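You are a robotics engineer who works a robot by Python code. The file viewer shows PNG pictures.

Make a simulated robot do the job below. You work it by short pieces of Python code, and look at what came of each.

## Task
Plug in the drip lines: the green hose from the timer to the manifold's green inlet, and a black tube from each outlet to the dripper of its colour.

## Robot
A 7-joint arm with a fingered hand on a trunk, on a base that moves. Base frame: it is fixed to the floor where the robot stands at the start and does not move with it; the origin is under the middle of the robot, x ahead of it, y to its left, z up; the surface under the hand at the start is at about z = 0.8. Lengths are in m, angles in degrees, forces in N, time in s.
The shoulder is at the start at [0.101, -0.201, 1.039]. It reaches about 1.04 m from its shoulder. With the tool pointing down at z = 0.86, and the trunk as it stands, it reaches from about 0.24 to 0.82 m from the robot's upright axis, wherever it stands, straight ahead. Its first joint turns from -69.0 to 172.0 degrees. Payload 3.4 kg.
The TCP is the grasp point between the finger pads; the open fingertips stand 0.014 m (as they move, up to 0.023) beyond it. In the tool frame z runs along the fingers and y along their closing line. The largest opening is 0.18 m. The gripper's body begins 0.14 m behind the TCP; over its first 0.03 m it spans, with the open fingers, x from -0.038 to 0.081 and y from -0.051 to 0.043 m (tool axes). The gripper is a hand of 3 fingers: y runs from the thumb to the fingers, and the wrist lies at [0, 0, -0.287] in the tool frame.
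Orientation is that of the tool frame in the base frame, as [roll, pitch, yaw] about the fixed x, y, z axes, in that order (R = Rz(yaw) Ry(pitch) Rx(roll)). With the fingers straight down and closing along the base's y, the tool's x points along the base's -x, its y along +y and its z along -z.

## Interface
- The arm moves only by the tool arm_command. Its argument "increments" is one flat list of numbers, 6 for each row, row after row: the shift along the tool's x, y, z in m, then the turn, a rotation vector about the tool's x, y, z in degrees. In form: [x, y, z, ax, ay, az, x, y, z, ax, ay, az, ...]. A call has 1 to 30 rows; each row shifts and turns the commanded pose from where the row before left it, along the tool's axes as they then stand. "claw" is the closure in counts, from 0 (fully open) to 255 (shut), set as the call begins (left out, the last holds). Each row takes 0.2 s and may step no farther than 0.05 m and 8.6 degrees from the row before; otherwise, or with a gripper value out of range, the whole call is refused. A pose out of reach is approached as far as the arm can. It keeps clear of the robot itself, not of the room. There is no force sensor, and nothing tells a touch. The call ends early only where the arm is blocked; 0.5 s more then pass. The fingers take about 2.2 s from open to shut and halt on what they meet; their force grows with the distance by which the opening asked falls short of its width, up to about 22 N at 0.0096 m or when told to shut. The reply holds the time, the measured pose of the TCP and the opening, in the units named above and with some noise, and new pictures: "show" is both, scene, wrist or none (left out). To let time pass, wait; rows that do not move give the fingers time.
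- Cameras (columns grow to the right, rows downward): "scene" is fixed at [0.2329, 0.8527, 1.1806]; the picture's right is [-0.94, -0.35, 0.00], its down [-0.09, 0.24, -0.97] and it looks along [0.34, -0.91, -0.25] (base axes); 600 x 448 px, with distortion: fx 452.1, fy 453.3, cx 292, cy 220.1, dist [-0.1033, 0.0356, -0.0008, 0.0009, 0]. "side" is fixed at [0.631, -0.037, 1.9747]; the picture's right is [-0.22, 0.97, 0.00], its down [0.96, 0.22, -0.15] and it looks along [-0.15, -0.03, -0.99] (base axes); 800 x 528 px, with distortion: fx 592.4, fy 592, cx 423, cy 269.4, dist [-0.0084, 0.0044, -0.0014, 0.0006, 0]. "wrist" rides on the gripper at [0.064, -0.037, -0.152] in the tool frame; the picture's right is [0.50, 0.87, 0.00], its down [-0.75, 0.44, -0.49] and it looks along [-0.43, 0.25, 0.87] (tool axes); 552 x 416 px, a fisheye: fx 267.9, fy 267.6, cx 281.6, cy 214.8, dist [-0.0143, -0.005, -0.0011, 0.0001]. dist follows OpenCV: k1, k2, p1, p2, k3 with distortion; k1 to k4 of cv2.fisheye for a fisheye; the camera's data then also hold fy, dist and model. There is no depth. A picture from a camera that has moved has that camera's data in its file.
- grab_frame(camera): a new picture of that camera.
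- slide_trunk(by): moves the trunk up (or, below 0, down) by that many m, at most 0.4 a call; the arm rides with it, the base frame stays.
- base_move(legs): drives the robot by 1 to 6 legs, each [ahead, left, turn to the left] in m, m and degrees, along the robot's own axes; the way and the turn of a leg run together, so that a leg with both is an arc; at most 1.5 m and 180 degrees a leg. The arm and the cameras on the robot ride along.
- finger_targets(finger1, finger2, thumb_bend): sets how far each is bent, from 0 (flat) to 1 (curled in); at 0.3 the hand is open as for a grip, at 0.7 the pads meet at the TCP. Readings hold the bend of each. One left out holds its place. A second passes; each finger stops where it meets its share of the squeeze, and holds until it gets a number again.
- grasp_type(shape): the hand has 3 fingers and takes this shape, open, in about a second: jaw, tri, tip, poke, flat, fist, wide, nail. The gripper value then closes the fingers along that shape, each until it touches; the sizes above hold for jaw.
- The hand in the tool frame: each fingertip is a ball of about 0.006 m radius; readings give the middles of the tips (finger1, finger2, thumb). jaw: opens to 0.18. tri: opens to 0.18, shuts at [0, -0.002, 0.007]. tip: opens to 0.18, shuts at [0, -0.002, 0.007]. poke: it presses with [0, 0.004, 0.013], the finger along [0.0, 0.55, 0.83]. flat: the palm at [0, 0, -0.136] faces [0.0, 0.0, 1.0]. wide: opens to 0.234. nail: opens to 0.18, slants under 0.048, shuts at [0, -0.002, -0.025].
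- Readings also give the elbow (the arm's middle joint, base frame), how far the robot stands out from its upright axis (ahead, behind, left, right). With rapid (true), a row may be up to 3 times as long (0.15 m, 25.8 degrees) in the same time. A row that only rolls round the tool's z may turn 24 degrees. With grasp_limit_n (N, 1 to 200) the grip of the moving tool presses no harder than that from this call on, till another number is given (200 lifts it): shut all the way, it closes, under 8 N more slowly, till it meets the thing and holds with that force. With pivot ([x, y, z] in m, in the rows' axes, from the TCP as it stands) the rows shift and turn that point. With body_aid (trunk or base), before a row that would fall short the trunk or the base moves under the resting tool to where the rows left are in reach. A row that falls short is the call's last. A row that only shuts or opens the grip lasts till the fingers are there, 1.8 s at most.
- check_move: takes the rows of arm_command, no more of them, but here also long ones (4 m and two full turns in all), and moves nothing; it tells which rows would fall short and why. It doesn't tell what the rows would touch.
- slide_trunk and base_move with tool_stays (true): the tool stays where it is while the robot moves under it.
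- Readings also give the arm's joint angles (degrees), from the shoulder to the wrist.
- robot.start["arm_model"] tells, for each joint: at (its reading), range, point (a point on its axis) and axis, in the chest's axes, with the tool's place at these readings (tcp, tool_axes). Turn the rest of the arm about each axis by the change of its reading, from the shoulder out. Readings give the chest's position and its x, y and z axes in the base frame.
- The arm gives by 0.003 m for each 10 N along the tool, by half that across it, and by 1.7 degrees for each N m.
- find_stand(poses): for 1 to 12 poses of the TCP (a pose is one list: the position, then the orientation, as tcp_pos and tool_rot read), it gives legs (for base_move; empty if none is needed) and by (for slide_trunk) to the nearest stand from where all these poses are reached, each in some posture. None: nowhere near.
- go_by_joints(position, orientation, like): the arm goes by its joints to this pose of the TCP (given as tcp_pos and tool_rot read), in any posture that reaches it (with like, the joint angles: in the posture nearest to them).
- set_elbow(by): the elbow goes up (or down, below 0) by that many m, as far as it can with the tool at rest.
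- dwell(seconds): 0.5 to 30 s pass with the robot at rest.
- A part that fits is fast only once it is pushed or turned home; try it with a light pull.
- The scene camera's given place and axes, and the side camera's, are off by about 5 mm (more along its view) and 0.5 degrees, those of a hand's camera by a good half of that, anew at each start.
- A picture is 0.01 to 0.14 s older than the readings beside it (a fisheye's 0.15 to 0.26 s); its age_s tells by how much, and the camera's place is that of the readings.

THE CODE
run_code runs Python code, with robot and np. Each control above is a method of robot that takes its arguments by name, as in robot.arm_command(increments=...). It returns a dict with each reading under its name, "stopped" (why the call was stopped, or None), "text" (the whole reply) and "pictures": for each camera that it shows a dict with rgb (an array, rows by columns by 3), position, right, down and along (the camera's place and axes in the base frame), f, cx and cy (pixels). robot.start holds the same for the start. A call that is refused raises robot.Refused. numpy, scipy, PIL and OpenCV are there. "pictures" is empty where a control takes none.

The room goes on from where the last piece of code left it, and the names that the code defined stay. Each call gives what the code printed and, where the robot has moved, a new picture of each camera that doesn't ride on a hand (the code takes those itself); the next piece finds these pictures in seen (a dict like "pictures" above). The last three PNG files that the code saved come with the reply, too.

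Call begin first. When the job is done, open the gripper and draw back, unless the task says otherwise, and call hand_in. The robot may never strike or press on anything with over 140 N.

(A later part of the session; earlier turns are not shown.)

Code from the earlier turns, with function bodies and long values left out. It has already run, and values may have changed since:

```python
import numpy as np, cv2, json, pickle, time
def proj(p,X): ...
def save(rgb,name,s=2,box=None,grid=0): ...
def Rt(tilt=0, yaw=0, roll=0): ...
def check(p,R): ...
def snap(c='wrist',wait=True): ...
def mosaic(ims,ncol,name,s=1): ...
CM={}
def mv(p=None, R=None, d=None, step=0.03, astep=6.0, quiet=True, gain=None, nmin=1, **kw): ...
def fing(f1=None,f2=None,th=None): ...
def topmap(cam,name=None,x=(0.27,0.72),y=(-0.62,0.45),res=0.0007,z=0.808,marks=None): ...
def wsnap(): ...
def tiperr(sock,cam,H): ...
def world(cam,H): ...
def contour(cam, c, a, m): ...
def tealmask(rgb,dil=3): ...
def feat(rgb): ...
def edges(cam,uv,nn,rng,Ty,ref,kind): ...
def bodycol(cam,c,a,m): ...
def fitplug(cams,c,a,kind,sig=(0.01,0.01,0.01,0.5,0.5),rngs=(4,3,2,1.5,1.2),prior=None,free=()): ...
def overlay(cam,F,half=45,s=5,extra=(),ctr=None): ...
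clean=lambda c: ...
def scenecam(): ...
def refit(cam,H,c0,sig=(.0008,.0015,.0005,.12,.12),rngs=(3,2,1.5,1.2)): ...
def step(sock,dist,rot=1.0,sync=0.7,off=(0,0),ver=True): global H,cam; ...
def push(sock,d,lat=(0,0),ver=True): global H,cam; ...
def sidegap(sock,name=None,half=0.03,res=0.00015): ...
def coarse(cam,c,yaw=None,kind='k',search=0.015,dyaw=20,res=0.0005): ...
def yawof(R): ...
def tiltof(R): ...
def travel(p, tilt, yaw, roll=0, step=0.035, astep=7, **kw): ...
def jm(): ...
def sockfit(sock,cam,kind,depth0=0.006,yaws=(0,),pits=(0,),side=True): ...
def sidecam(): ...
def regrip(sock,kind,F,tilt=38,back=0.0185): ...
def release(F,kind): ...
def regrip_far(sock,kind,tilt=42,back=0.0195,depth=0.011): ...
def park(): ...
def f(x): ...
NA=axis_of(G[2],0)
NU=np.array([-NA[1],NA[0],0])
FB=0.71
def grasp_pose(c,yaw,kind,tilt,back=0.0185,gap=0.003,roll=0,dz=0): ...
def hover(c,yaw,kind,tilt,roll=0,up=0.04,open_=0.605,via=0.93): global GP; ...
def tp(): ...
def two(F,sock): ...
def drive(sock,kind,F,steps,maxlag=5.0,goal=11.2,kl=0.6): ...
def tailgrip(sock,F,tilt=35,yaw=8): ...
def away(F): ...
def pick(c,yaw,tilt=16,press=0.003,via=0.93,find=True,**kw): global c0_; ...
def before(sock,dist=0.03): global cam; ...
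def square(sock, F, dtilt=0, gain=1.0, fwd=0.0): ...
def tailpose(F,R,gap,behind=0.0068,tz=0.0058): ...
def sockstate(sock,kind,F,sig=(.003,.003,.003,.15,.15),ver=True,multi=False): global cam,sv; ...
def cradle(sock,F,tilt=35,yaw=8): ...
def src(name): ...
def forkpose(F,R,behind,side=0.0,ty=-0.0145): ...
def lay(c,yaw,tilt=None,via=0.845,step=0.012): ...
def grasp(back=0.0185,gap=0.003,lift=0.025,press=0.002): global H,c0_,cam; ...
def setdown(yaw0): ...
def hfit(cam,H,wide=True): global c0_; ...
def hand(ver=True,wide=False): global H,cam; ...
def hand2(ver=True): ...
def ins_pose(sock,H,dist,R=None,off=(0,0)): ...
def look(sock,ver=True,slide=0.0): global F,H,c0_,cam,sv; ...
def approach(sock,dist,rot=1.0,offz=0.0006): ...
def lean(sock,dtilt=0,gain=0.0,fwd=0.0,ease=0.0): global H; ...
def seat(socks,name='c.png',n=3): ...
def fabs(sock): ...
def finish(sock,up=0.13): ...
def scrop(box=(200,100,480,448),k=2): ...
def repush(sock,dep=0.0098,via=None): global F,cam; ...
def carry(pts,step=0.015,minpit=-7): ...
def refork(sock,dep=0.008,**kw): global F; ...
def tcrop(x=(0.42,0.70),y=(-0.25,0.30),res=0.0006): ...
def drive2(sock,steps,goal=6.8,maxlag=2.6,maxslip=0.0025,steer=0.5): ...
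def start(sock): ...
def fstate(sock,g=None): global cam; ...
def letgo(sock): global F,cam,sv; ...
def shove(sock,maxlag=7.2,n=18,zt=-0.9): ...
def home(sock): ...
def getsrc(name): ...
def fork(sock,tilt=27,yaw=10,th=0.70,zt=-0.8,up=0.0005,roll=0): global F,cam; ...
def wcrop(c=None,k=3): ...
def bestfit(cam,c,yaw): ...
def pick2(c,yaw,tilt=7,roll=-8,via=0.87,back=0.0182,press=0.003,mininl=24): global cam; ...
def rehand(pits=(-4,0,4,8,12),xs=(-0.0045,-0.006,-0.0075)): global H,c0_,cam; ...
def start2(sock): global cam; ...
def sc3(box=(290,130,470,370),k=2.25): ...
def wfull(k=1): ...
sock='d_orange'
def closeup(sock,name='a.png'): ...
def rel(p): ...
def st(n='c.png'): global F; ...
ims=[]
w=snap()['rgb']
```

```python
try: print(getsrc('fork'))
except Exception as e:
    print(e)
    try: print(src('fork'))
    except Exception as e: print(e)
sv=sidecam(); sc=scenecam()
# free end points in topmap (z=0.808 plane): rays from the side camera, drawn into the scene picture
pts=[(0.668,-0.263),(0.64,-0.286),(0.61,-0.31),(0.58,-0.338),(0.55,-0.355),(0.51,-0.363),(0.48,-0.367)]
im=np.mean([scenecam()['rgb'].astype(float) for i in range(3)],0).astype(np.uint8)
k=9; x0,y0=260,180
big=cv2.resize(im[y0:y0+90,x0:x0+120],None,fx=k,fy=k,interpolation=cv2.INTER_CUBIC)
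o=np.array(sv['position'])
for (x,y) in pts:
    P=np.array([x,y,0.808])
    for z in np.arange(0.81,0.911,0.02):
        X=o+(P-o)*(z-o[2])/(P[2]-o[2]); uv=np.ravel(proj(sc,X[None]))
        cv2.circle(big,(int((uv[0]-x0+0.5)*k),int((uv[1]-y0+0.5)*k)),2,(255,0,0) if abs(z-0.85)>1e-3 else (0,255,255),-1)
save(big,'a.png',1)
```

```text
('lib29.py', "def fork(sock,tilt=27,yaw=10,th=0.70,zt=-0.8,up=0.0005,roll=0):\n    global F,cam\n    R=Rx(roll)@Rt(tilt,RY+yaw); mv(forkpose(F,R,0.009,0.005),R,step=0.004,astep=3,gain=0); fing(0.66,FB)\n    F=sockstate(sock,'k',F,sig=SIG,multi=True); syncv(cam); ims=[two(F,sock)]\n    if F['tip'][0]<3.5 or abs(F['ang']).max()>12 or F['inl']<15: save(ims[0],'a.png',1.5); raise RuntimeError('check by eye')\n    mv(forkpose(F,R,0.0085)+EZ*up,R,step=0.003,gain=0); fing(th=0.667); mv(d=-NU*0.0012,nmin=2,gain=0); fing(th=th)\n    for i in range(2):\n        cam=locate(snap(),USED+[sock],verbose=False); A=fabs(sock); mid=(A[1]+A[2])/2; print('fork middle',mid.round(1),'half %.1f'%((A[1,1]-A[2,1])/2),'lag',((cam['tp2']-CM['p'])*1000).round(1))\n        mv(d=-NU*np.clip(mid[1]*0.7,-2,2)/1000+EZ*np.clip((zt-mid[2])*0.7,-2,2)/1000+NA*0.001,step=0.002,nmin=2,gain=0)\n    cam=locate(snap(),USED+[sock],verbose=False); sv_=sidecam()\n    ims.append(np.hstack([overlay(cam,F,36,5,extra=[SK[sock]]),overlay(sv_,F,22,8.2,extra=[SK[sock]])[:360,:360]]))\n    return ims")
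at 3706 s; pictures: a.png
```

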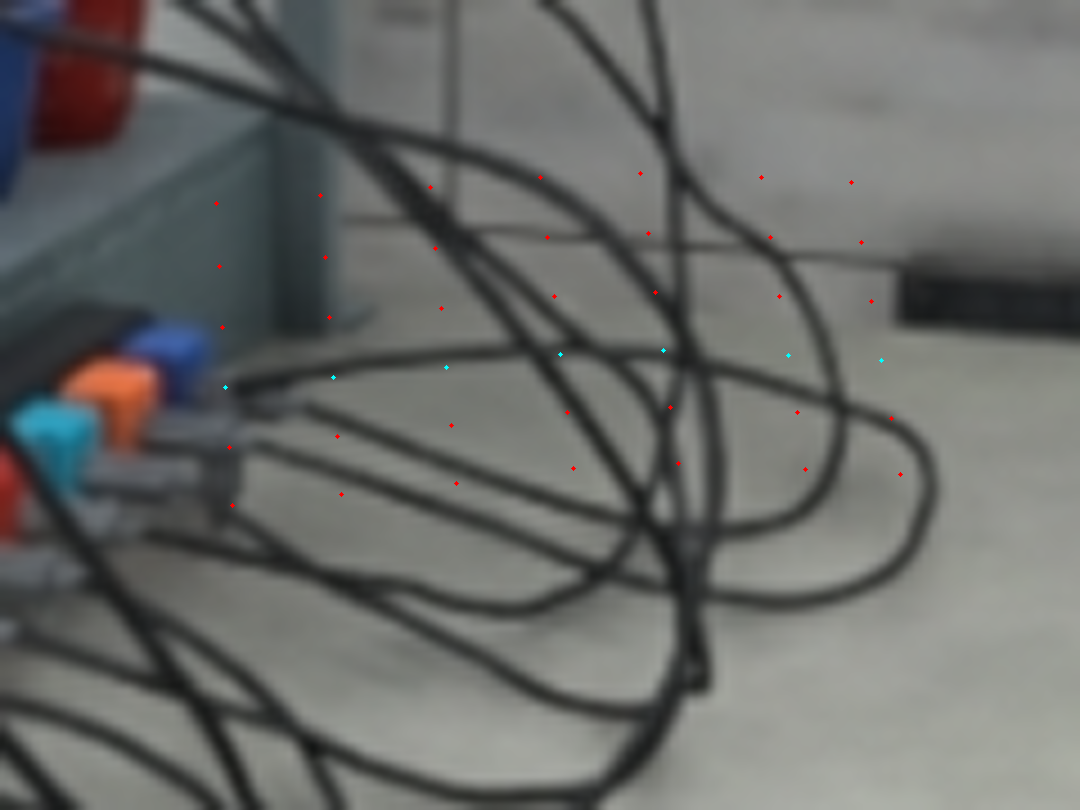

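```python
SP=[((0,-0.033,0.007),.006),((0,-0.04,-0.005),.011),((0,-0.05,-0.035),.008),((0,-0.062,-0.065),.01),((0,-0.045,-0.10),.01),((0,-0.03,-0.135),.012),((0,0,-0.155),.045),((0,0,-0.2),.04),((0.064,-0.037,-0.16),.02)]
for sg in (1,-1): SP+=[((sg*.012,.007,-.003),.011),((sg*.03,.017,-.03),.008),((sg*.045,.026,-.065),.01),((sg*.035,.02,-.10),.01)]
def dens(P): 
    P=np.array(P); return np.vstack([np.linspace(a,b,8) for a,b in zip(P[:-1],P[1:])])
TB={'blue':dens([(0.68,-0.347,1.034),(0.646,-0.347,1.034),(0.62,-0.364,0.99),(0.60,-0.385,0.96),(0.57,-0.40,0.925),(0.545,-0.41,0.89),(0.515,-0.40,0.85),(0.505,-0.37,0.82),(0.53,-0.295,0.812),(0.59,-0.272,0.825),(0.646,-0.267,0.844)]),
 'red':dens([(0.55,-0.22,0.815),(0.545,-0.28,0.825),(0.55,-0.34,0.845),(0.562,-0.39,0.885),(0.576,-0.42,0.94),(0.60,-0.445,1.0),(0.646,-0.463,1.034)]),
 'white':dens([(0.68,-0.11,1.034),(0.646,-0.11,1.034),(0.58,-0.17,0.95),(0.51,-0.195,0.83)]),
 'rail':dens([(0.683,-0.5,1.03),(0.683,0,1.03)])}
def clear(p,R):
    return {k:round(min(np.linalg.norm(T-(p+R@np.array(c)),axis=1).min()-r-0.003 for c,r in SP)*1000) for k,T in TB.items()}
ring=np.array([0.600,-0.3095,0.8527])
for tilt,yaw,roll in [(10,25,0),(10,25,12),(10,25,-12),(10,30,15),(10,30,-15),(5,30,15),(15,30,15),(10,35,18)]:
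    R=Rt(tilt,yaw,roll); p=ring-R@np.array([0,-0.013,-0.008])
    print(tilt,yaw,roll,'wrist dir',(-R[:,2]).round(2),p.round(3),[clear(p-R[:,2]*u,R) for u in (0,0.05,0.1,0.15)])
```

```text
10 25 0 wrist dir [-0.16 -0.07  0.98] [ 0.596 -0.297  0.845] [{'blue': 11, 'red': 24, 'white': 85, 'rail': 70}, {'blue': 7, 'red': 51, 'white': 85, 'rail': 76}, {'blue': 15, 'red': 63, 'white': 102, 'rail': 74}, {'blue': 24, 'red': 78, 'white': 122, 'rail': 84}]
10 25 12 wrist dir [-0.07 -0.26  0.96] [ 0.595 -0.296  0.848] [{'blue': -2, 'red': 25, 'white': 99, 'rail': 58}, {'blue': -3, 'red': 41, 'white': 110, 'rail': 56}, {'blue': -7, 'red': 35, 'white': 128, 'rail': 58}, {'blue': 1, 'red': 42, 'white': 149, 'rail': 68}]
10 25 -12 wrist dir [-0.24  0.11  0.96] [ 0.597 -0.299  0.842] [{'blue': 9, 'red': 22, 'white': 72, 'rail': 82}, {'blue': 25, 'red': 48, 'white': 62, 'rail': 89}, {'blue': 39, 'red': 79, 'white': 73, 'rail': 91}, {'blue': 52, 'red': 104, 'white': 94, 'rail': 101}]
10 30 15 wrist dir [-0.02 -0.31  0.95] [ 0.594 -0.296  0.848] [{'blue': -12, 'red': 21, 'white': 99, 'rail': 51}, {'blue': -6, 'red': 38, 'white': 114, 'rail': 47}, {'blue': -1, 'red': 35, 'white': 133, 'rail': 57}, {'blue': -4, 'red': 32, 'white': 156, 'rail': 53}]
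10 30 -15 wrist dir [-0.28  0.13  0.95] [ 0.596 -0.3    0.842] [{'blue': 8, 'red': 18, 'white': 67, 'rail': 89}, {'blue': 29, 'red': 46, 'white': 56, 'rail': 97}, {'blue': 44, 'red': 82, 'white': 66, 'rail': 95}, {'blue': 57, 'red': 109, 'white': 89, 'rail': 104}]
5 30 15 wrist dir [ 0.05 -0.27  0.96] [ 0.593 -0.296  0.848] [{'blue': -16, 'red': 20, 'white': 98, 'rail': 37}, {'blue': -6, 'red': 35, 'white': 111, 'rail': 33}, {'blue': 7, 'red': 47, 'white': 130, 'rail': 44}, {'blue': -8, 'red': 41, 'white': 152, 'rail': 41}]
15 30 15 wrist dir [-0.1  -0.35  0.93] [ 0.595 -0.296  0.849] [{'blue': -6, 'red': 24, 'white': 100, 'rail': 62}, {'blue': -2, 'red': 36, 'white': 117, 'rail': 62}, {'blue': -7, 'red': 23, 'white': 135, 'rail': 70}, {'blue': 2, 'red': 25, 'white': 160, 'rail': 67}]
10 35 18 wrist dir [ 0.03 -0.35  0.94] [ 0.593 -0.297  0.849] [{'blue': -22, 'red': 6, 'white': 100, 'rail': 42}, {'blue': -2, 'red': 21, 'white': 118, 'rail': 37}, {'blue': 10, 'red': 38, 'white': 138, 'rail': 53}, {'blue': -3, 'red': 25, 'white': 162, 'rail': 37}]
at 3706 s; pictures: none, as the robot has not moved
```

```python
Rr=Rt(10,28,-10); pr=ring-Rr@np.array([0,-0.014,-0.008])
print(check(pr,Rr), [clear(pr-Rr[:,2]*u,Rr) for u in (0,0.05,0.1,0.15,0.2,0.25)])
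fing(FB,FB,0.59)
mv(pr-Rr[:,2]*0.24,Rr,step=0.025,gain=0); print(jm())
mv(pr-Rr[:,2]*0.10,Rr,step=0.02,gain=0); print(jm())
mv(pr-Rr[:,2]*0.045,Rr,step=0.012,gain=0); print(jm())
cam=wsnap(); im=cam['rgb'].copy(); im=cv2.resize(im,None,fx=2,fy=2,interpolation=cv2.INTER_CUBIC)
for X in [ring,(0.611,-0.2995,0.853),(0.582,-0.326,0.852),(0.64,-0.276,0.851)]:
    uv=np.ravel(proj(cam,np.array([X]))); cv2.circle(im,(int(uv[0]*2+1),int(uv[1]*2+1)),3,(255,0,0),-1)
save(im,'a.png',1)
```

```text
every row is in reach
fingertips at the last pose, as now bent (base frame): [[0.589, -0.299, 0.835], [0.598, -0.295, 0.837], [0.608, -0.324, 0.839]] [{'blue': 8, 'red': 22, 'white': 73, 'rail': 81}, {'blue': 22, 'red': 48, 'white': 64, 'rail': 88}, {'blue': 34, 'red': 77, 'white': 78, 'rail': 87}, {'blue': 46, 'red': 100, 'white': 100, 'rail': 100}, {'blue': 70, 'red': 125, 'white': 124, 'rail': 109}, {'blue': 102, 'red': 154, 'white': 158, 'rail': 133}]
(array([ 103.7,   45.8,  -79. ,  109.4,   88.2, -102.2,  -56.6]), np.float64(12.799999999999997))
(array([ 92.3,  46.5, -85.3, 107.6,  76. , -90.5, -58.6]), np.float64(24.5))
(array([ 87.6,  45.6, -87.1, 104.5,  71.4, -85.9, -59.7]), np.float64(29.099999999999994))
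at 3715 s; pictures: scene, side, a.png
```

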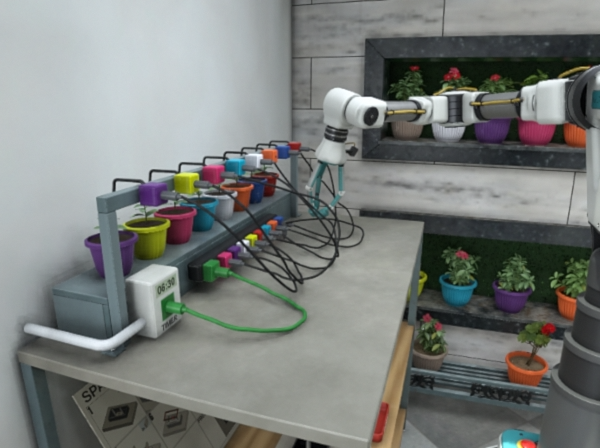

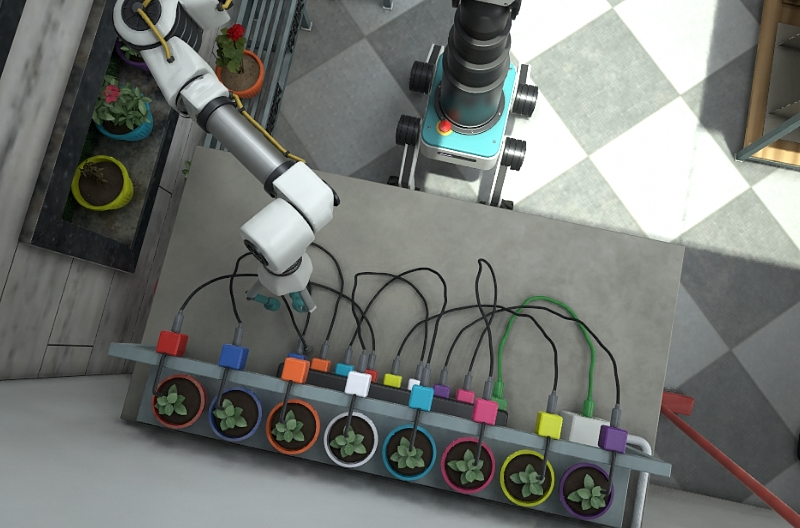

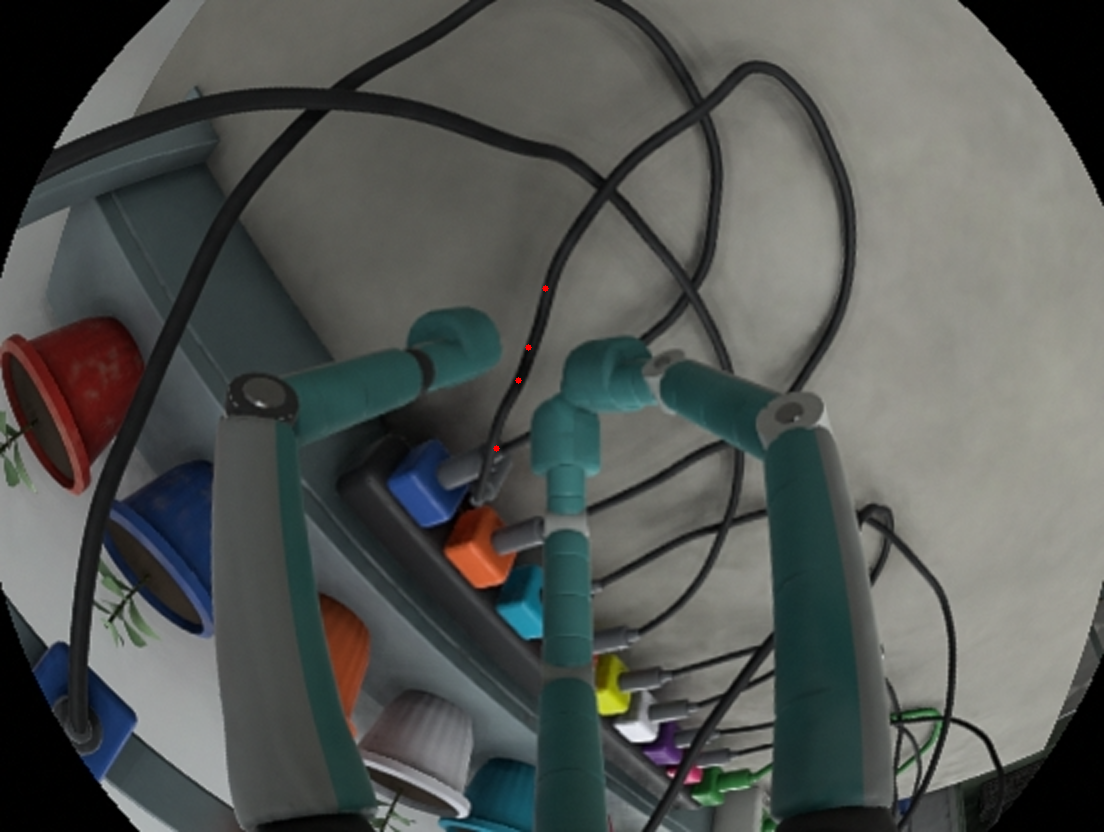

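```python
ims=[]
mv(pr-Rr[:,2]*0.018,Rr,step=0.008,gain=0); ims.append(wcrop())
mv(pr+Rr[:,2]*0.001,Rr,step=0.005,gain=0); ims.append(wcrop())
mv(d=Rr@[0,-0.006,0],nmin=3,gain=0); ims.append(wcrop())
mosaic(ims,3,'a.png'); print(tp())
```

```text
[4.9, 1.5, 6.1, -5.2, 1.9, 6.3, 0.2, -30.9, 8.2]
at 3720 s; pictures: scene, side, a.png
```

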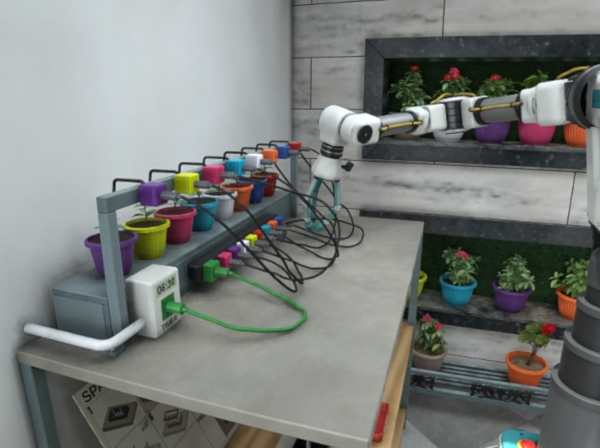

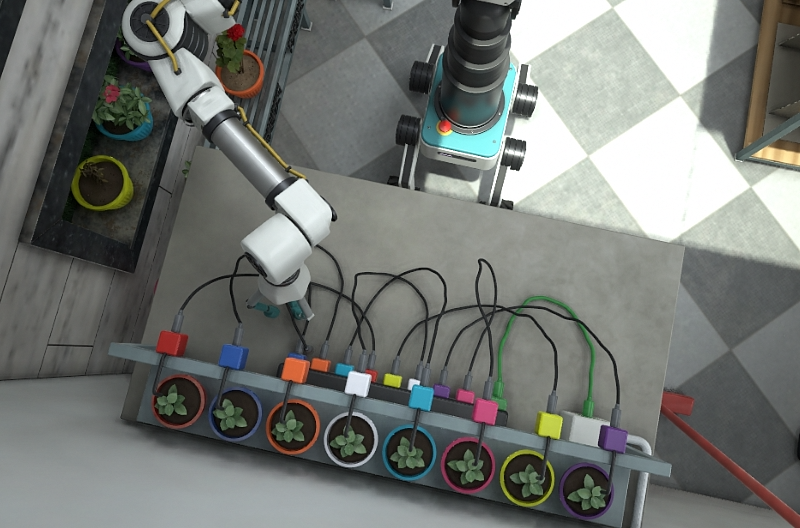

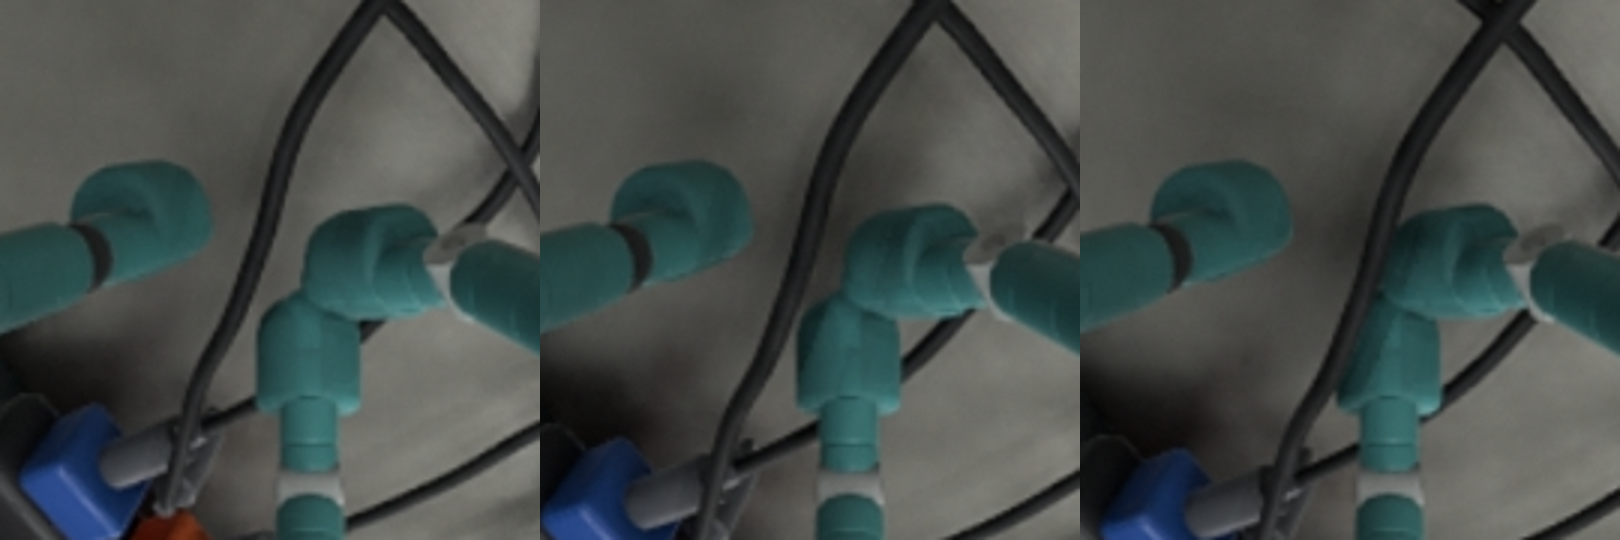

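```python
ims=[]
mv(d=Rr@[0,-0.003,0.001],nmin=2,gain=0)
fing(th=0.72); print(tp()); ims.append(wcrop())
p0=CM['p'].copy()
mv(p0+[0.0,0.006,0.025],step=0.006,gain=0); ims.append(wcrop())
mv(p0+[-0.004,0.015,0.055],step=0.006,gain=0); ims.append(wcrop())
mosaic(ims,3,'a.png'); print(tp()); save(wfull(2),'b.png',1); save(sc3((250,130,400,280),5),'c.png',1)
```

```text
[5.0, 3.6, 6.6, -4.8, 3.8, 6.5, 0.9, -6.6, 7.1]
[5.0, 3.6, 6.6, -4.8, 3.8, 6.5, 0.3, -5.5, 6.7]
at 3731 s; pictures: scene, side, a.png, b.png, c.png
```

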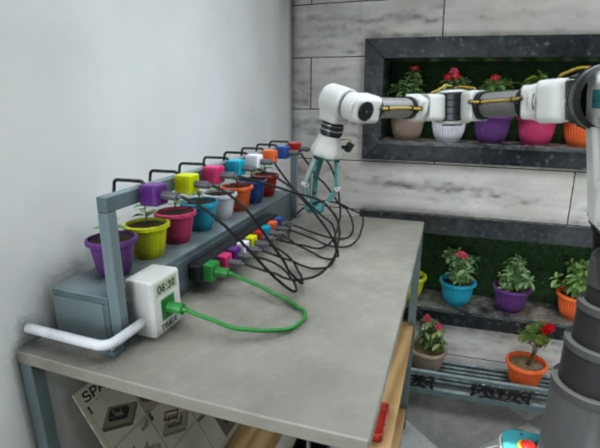

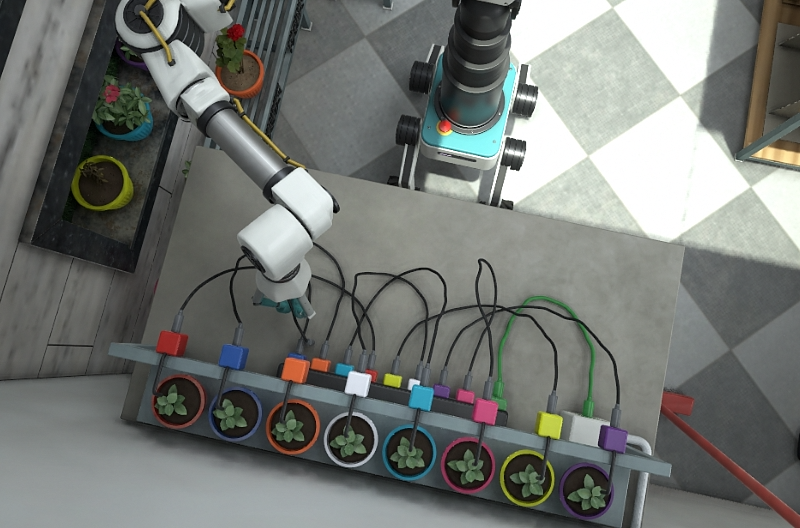

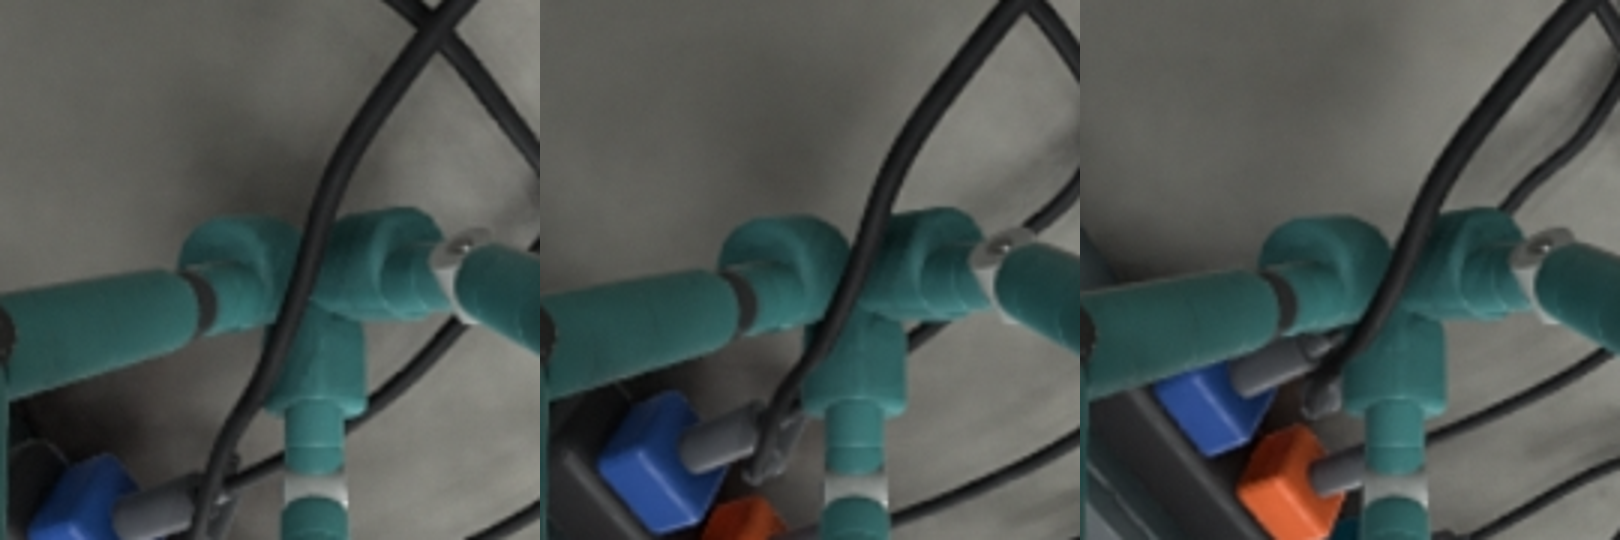

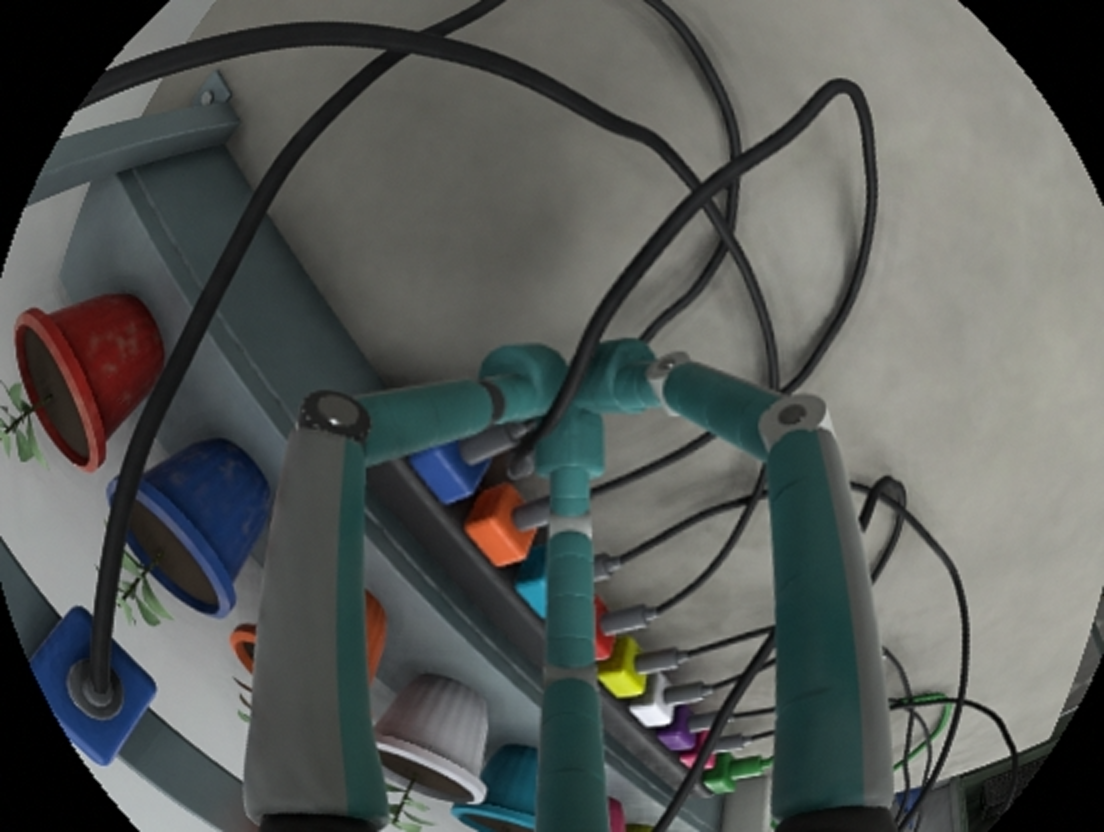

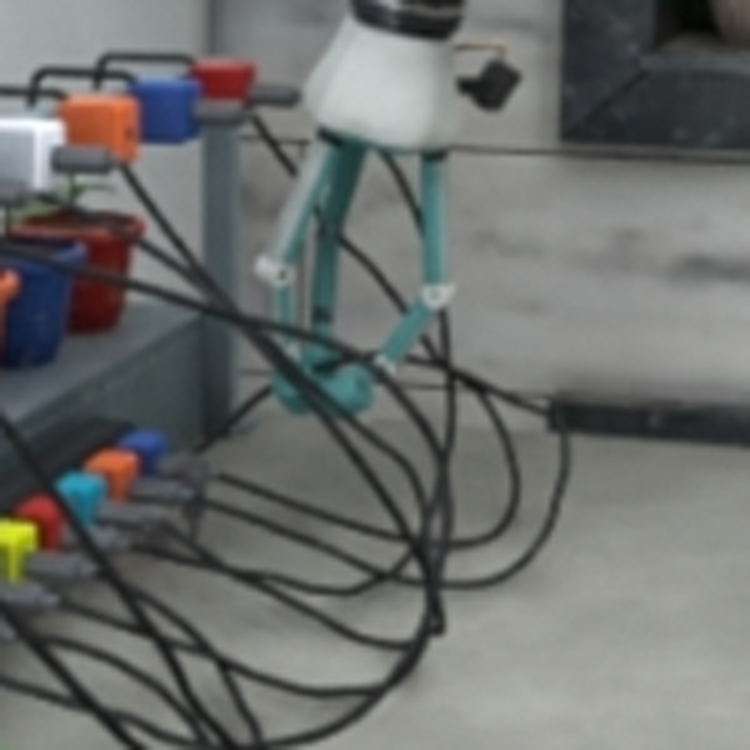

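```python
ims=[]
mv([0.587,-0.28,0.94],step=0.006,gain=0); ims.append(wfull())
mv([0.575,-0.275,0.99],step=0.008,gain=0); ims.append(wfull())
mv([0.555,-0.275,1.03],step=0.008,gain=0); ims.append(wfull())
mosaic(ims,3,'a.png'); print(tp()); save(sc3((250,130,400,280),5),'c.png',1)
```

```text
[5.0, 3.6, 6.6, -4.8, 3.8, 6.5, 0.3, -5.5, 6.7]
at 3742 s; pictures: scene, side, a.png, c.png
```

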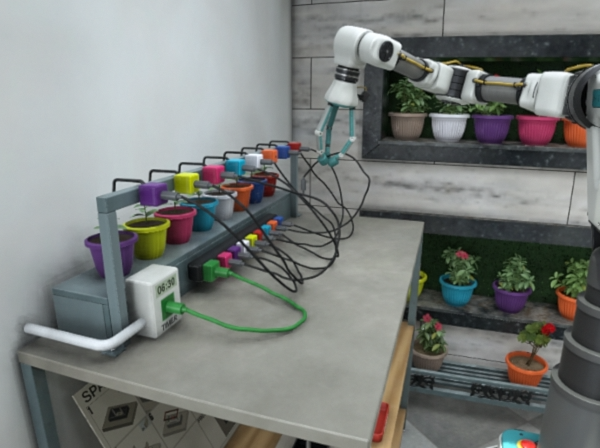

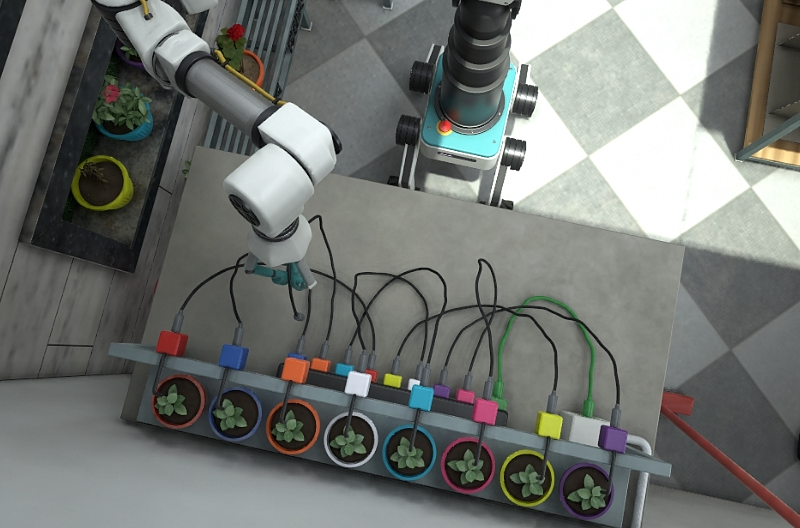

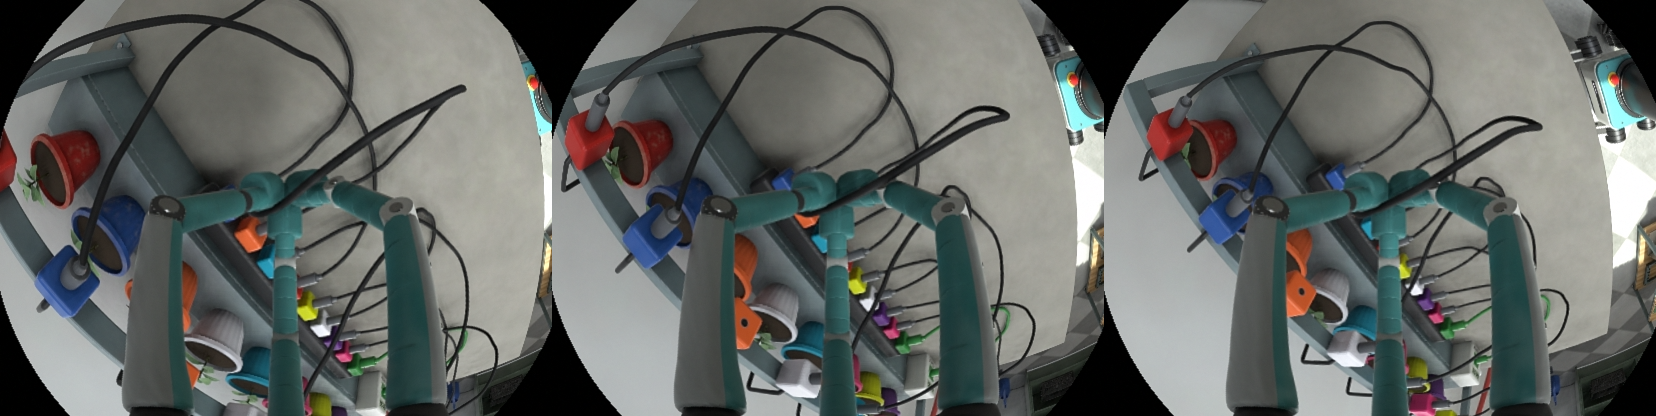

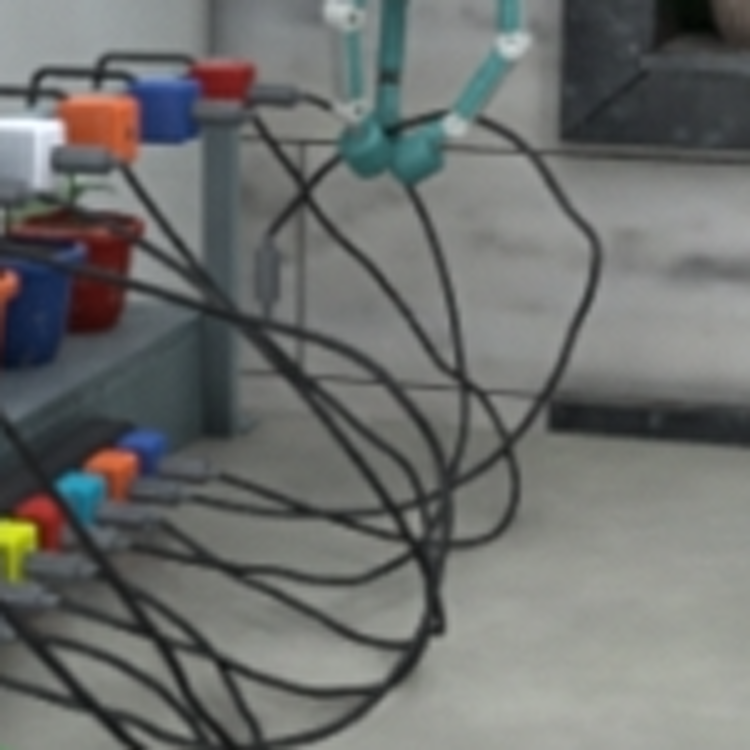

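```python
ims=[]
for p,y in [((0.50,-0.28,1.04),10),((0.44,-0.32,1.03),-20),((0.41,-0.38,0.99),-45),((0.405,-0.43,0.93),-58)]:
    travel(p,5,y,step=0.01,astep=3); ims.append(sc3())
mosaic(ims,4,'a.png'); print(tp(),jm()); save(wfull(1.5),'c.png',1); topmap(sidecam(),'b.png')
```

```text
[4.7, 3.1, 5.9, -4.8, 3.8, 6.5, 0.3, -5.5, 6.7] (array([ 93. ,  73.1, -84.9, 126.6,  87.3, -95.4,  21.2]), np.float64(17.400000000000006))
at 3756 s; pictures: scene, side, a.png, c.png, b.png
```

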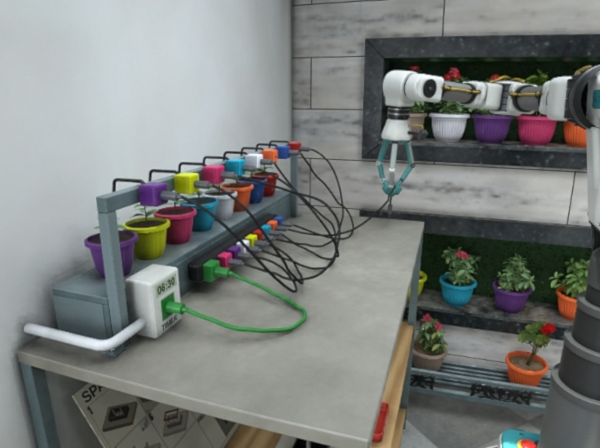

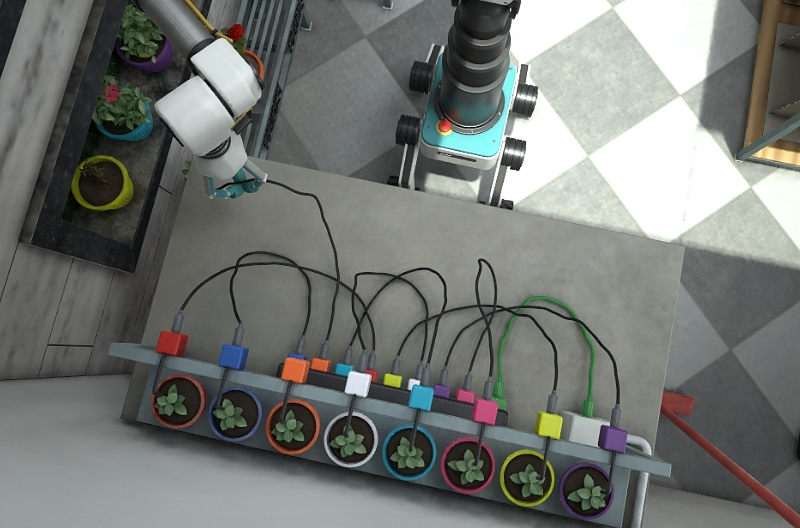

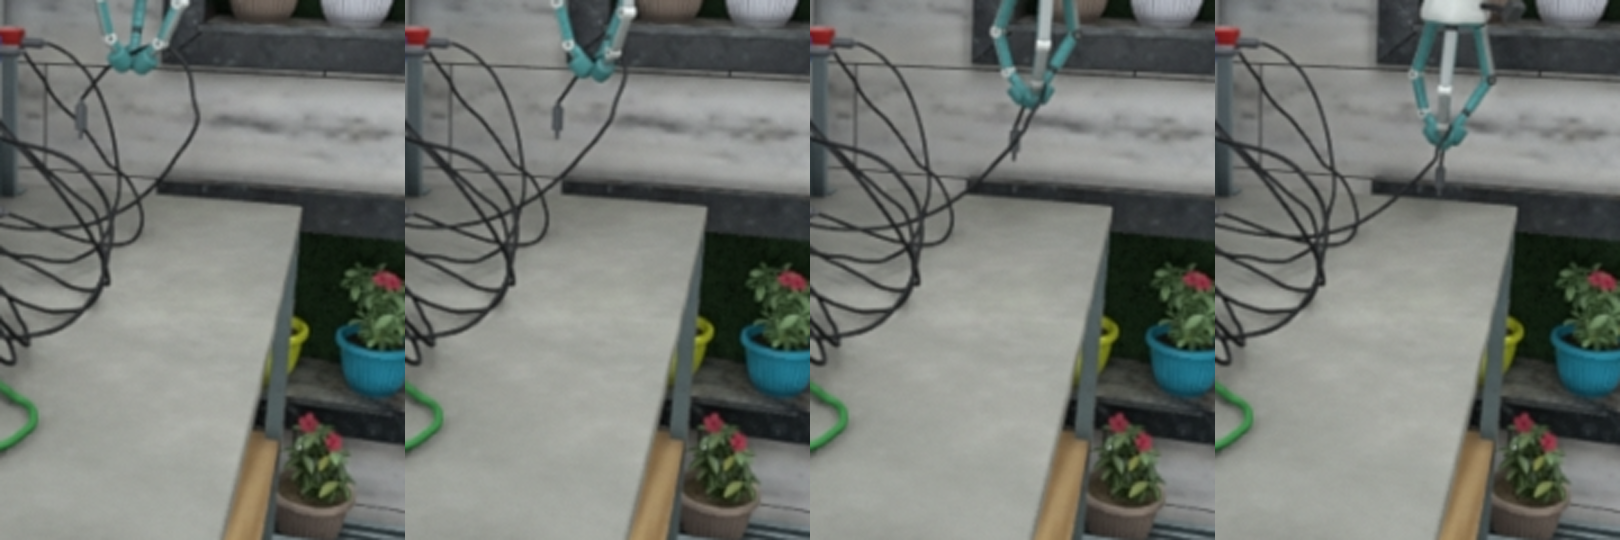

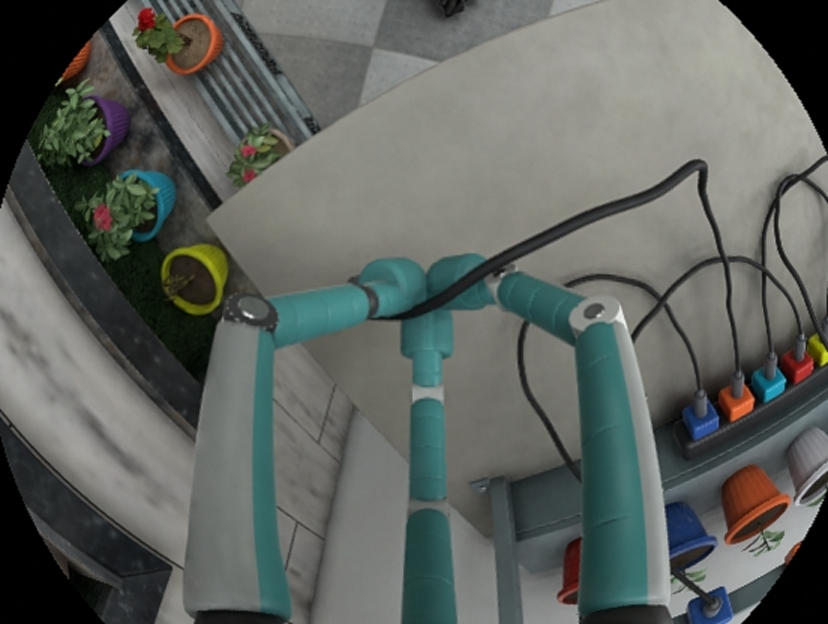

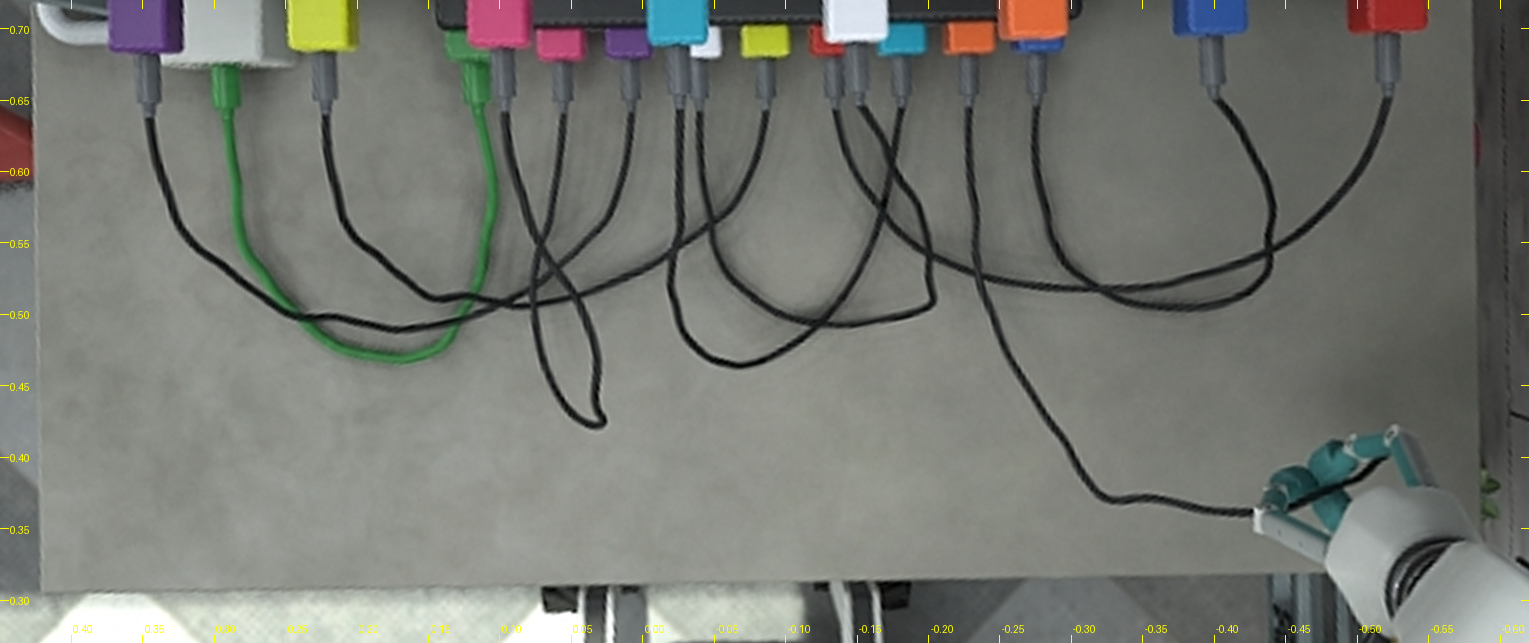

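```python
ims=[]
for p,y in [((0.425,-0.43,0.895),-58),((0.418,-0.408,0.873),-60),((0.408,-0.388,0.848),-62),((0.402,-0.378,0.826),-65)]:
    travel(p,5,y,step=0.006,astep=3); ims.append(sc3())
mosaic(ims,4,'a.png'); print(tp(),jm()); save(wfull(1.5),'c.png',1); topmap(sidecam(),'b.png')
```

```text
[4.7, 3.1, 5.9, -4.8, 3.8, 6.5, 0.3, -5.5, 6.7] (array([ 81.6,  67. , -89.7, 127.6,  74.9, -87.3,  36.2]), np.float64(16.400000000000006))
at 3765 s; pictures: scene, side, a.png, c.png, b.png
```

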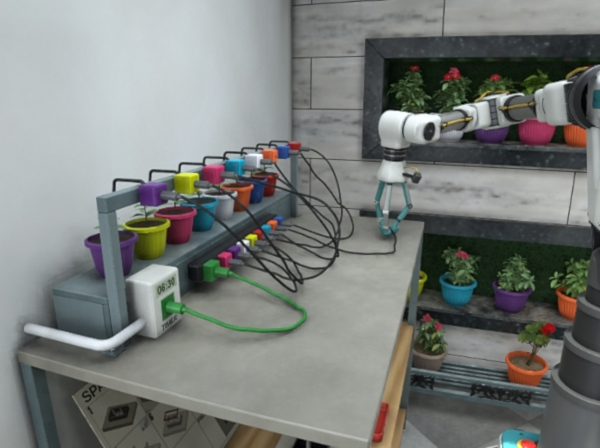

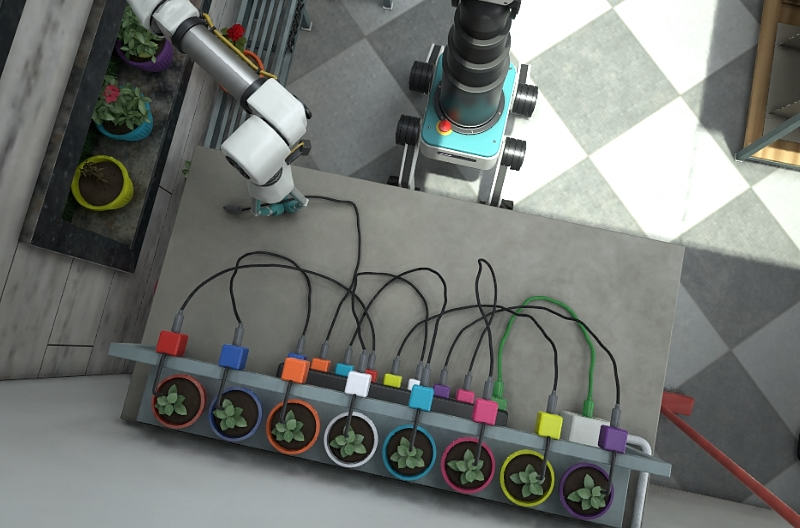

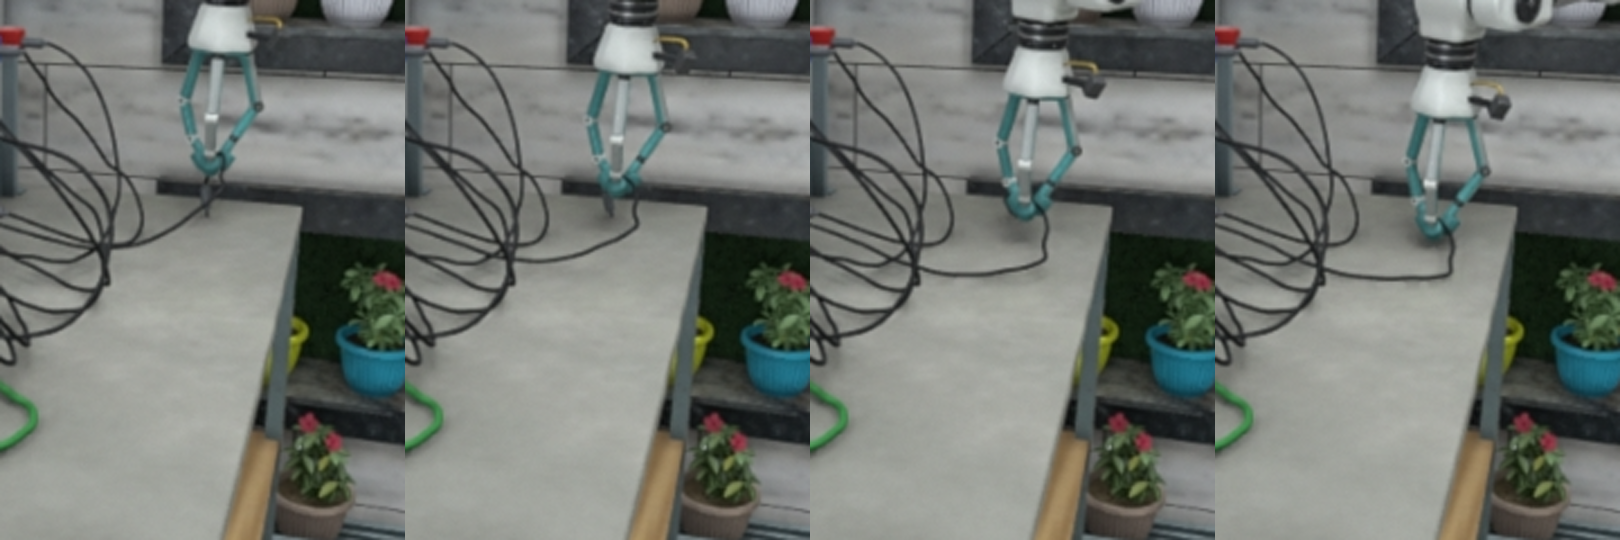

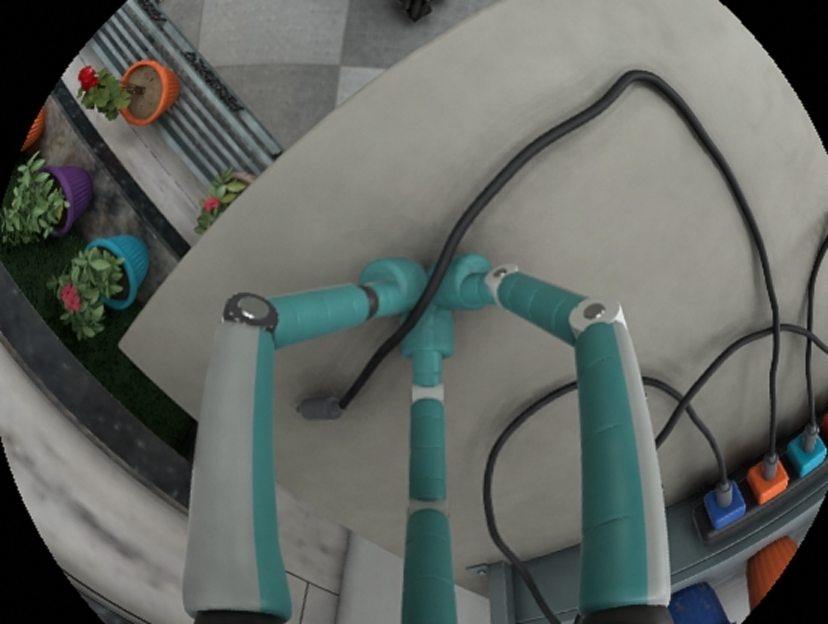

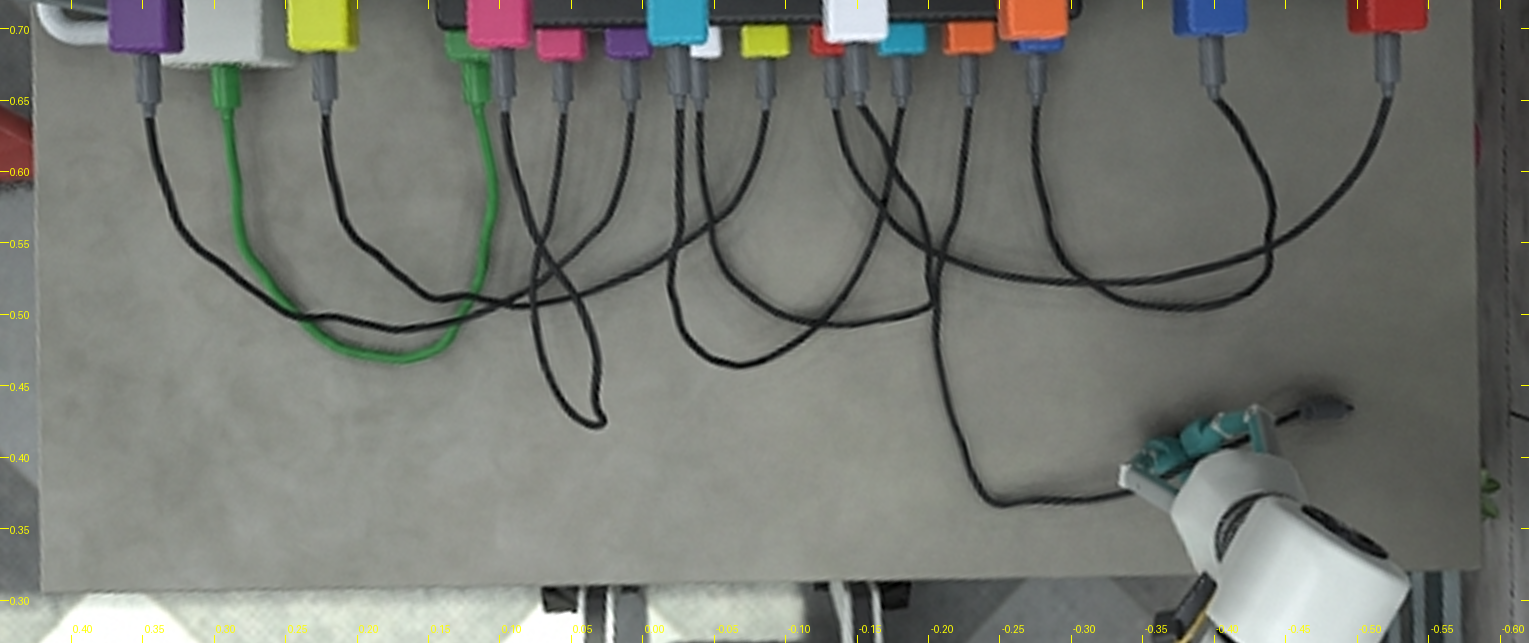

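```python
ims=[]
travel((0.402,-0.378,0.821),5,-65,step=0.004)
fing(0.62,0.62,0.57); ims.append(wfull())
mv(d=[0,0,0.03],step=0.008,gain=0); ims.append(wfull())
mosaic(ims,2,'a.png',1.3); topmap(sidecam(),'b.png')
```

```text
at 3771 s; pictures: scene, side, a.png, b.png
```

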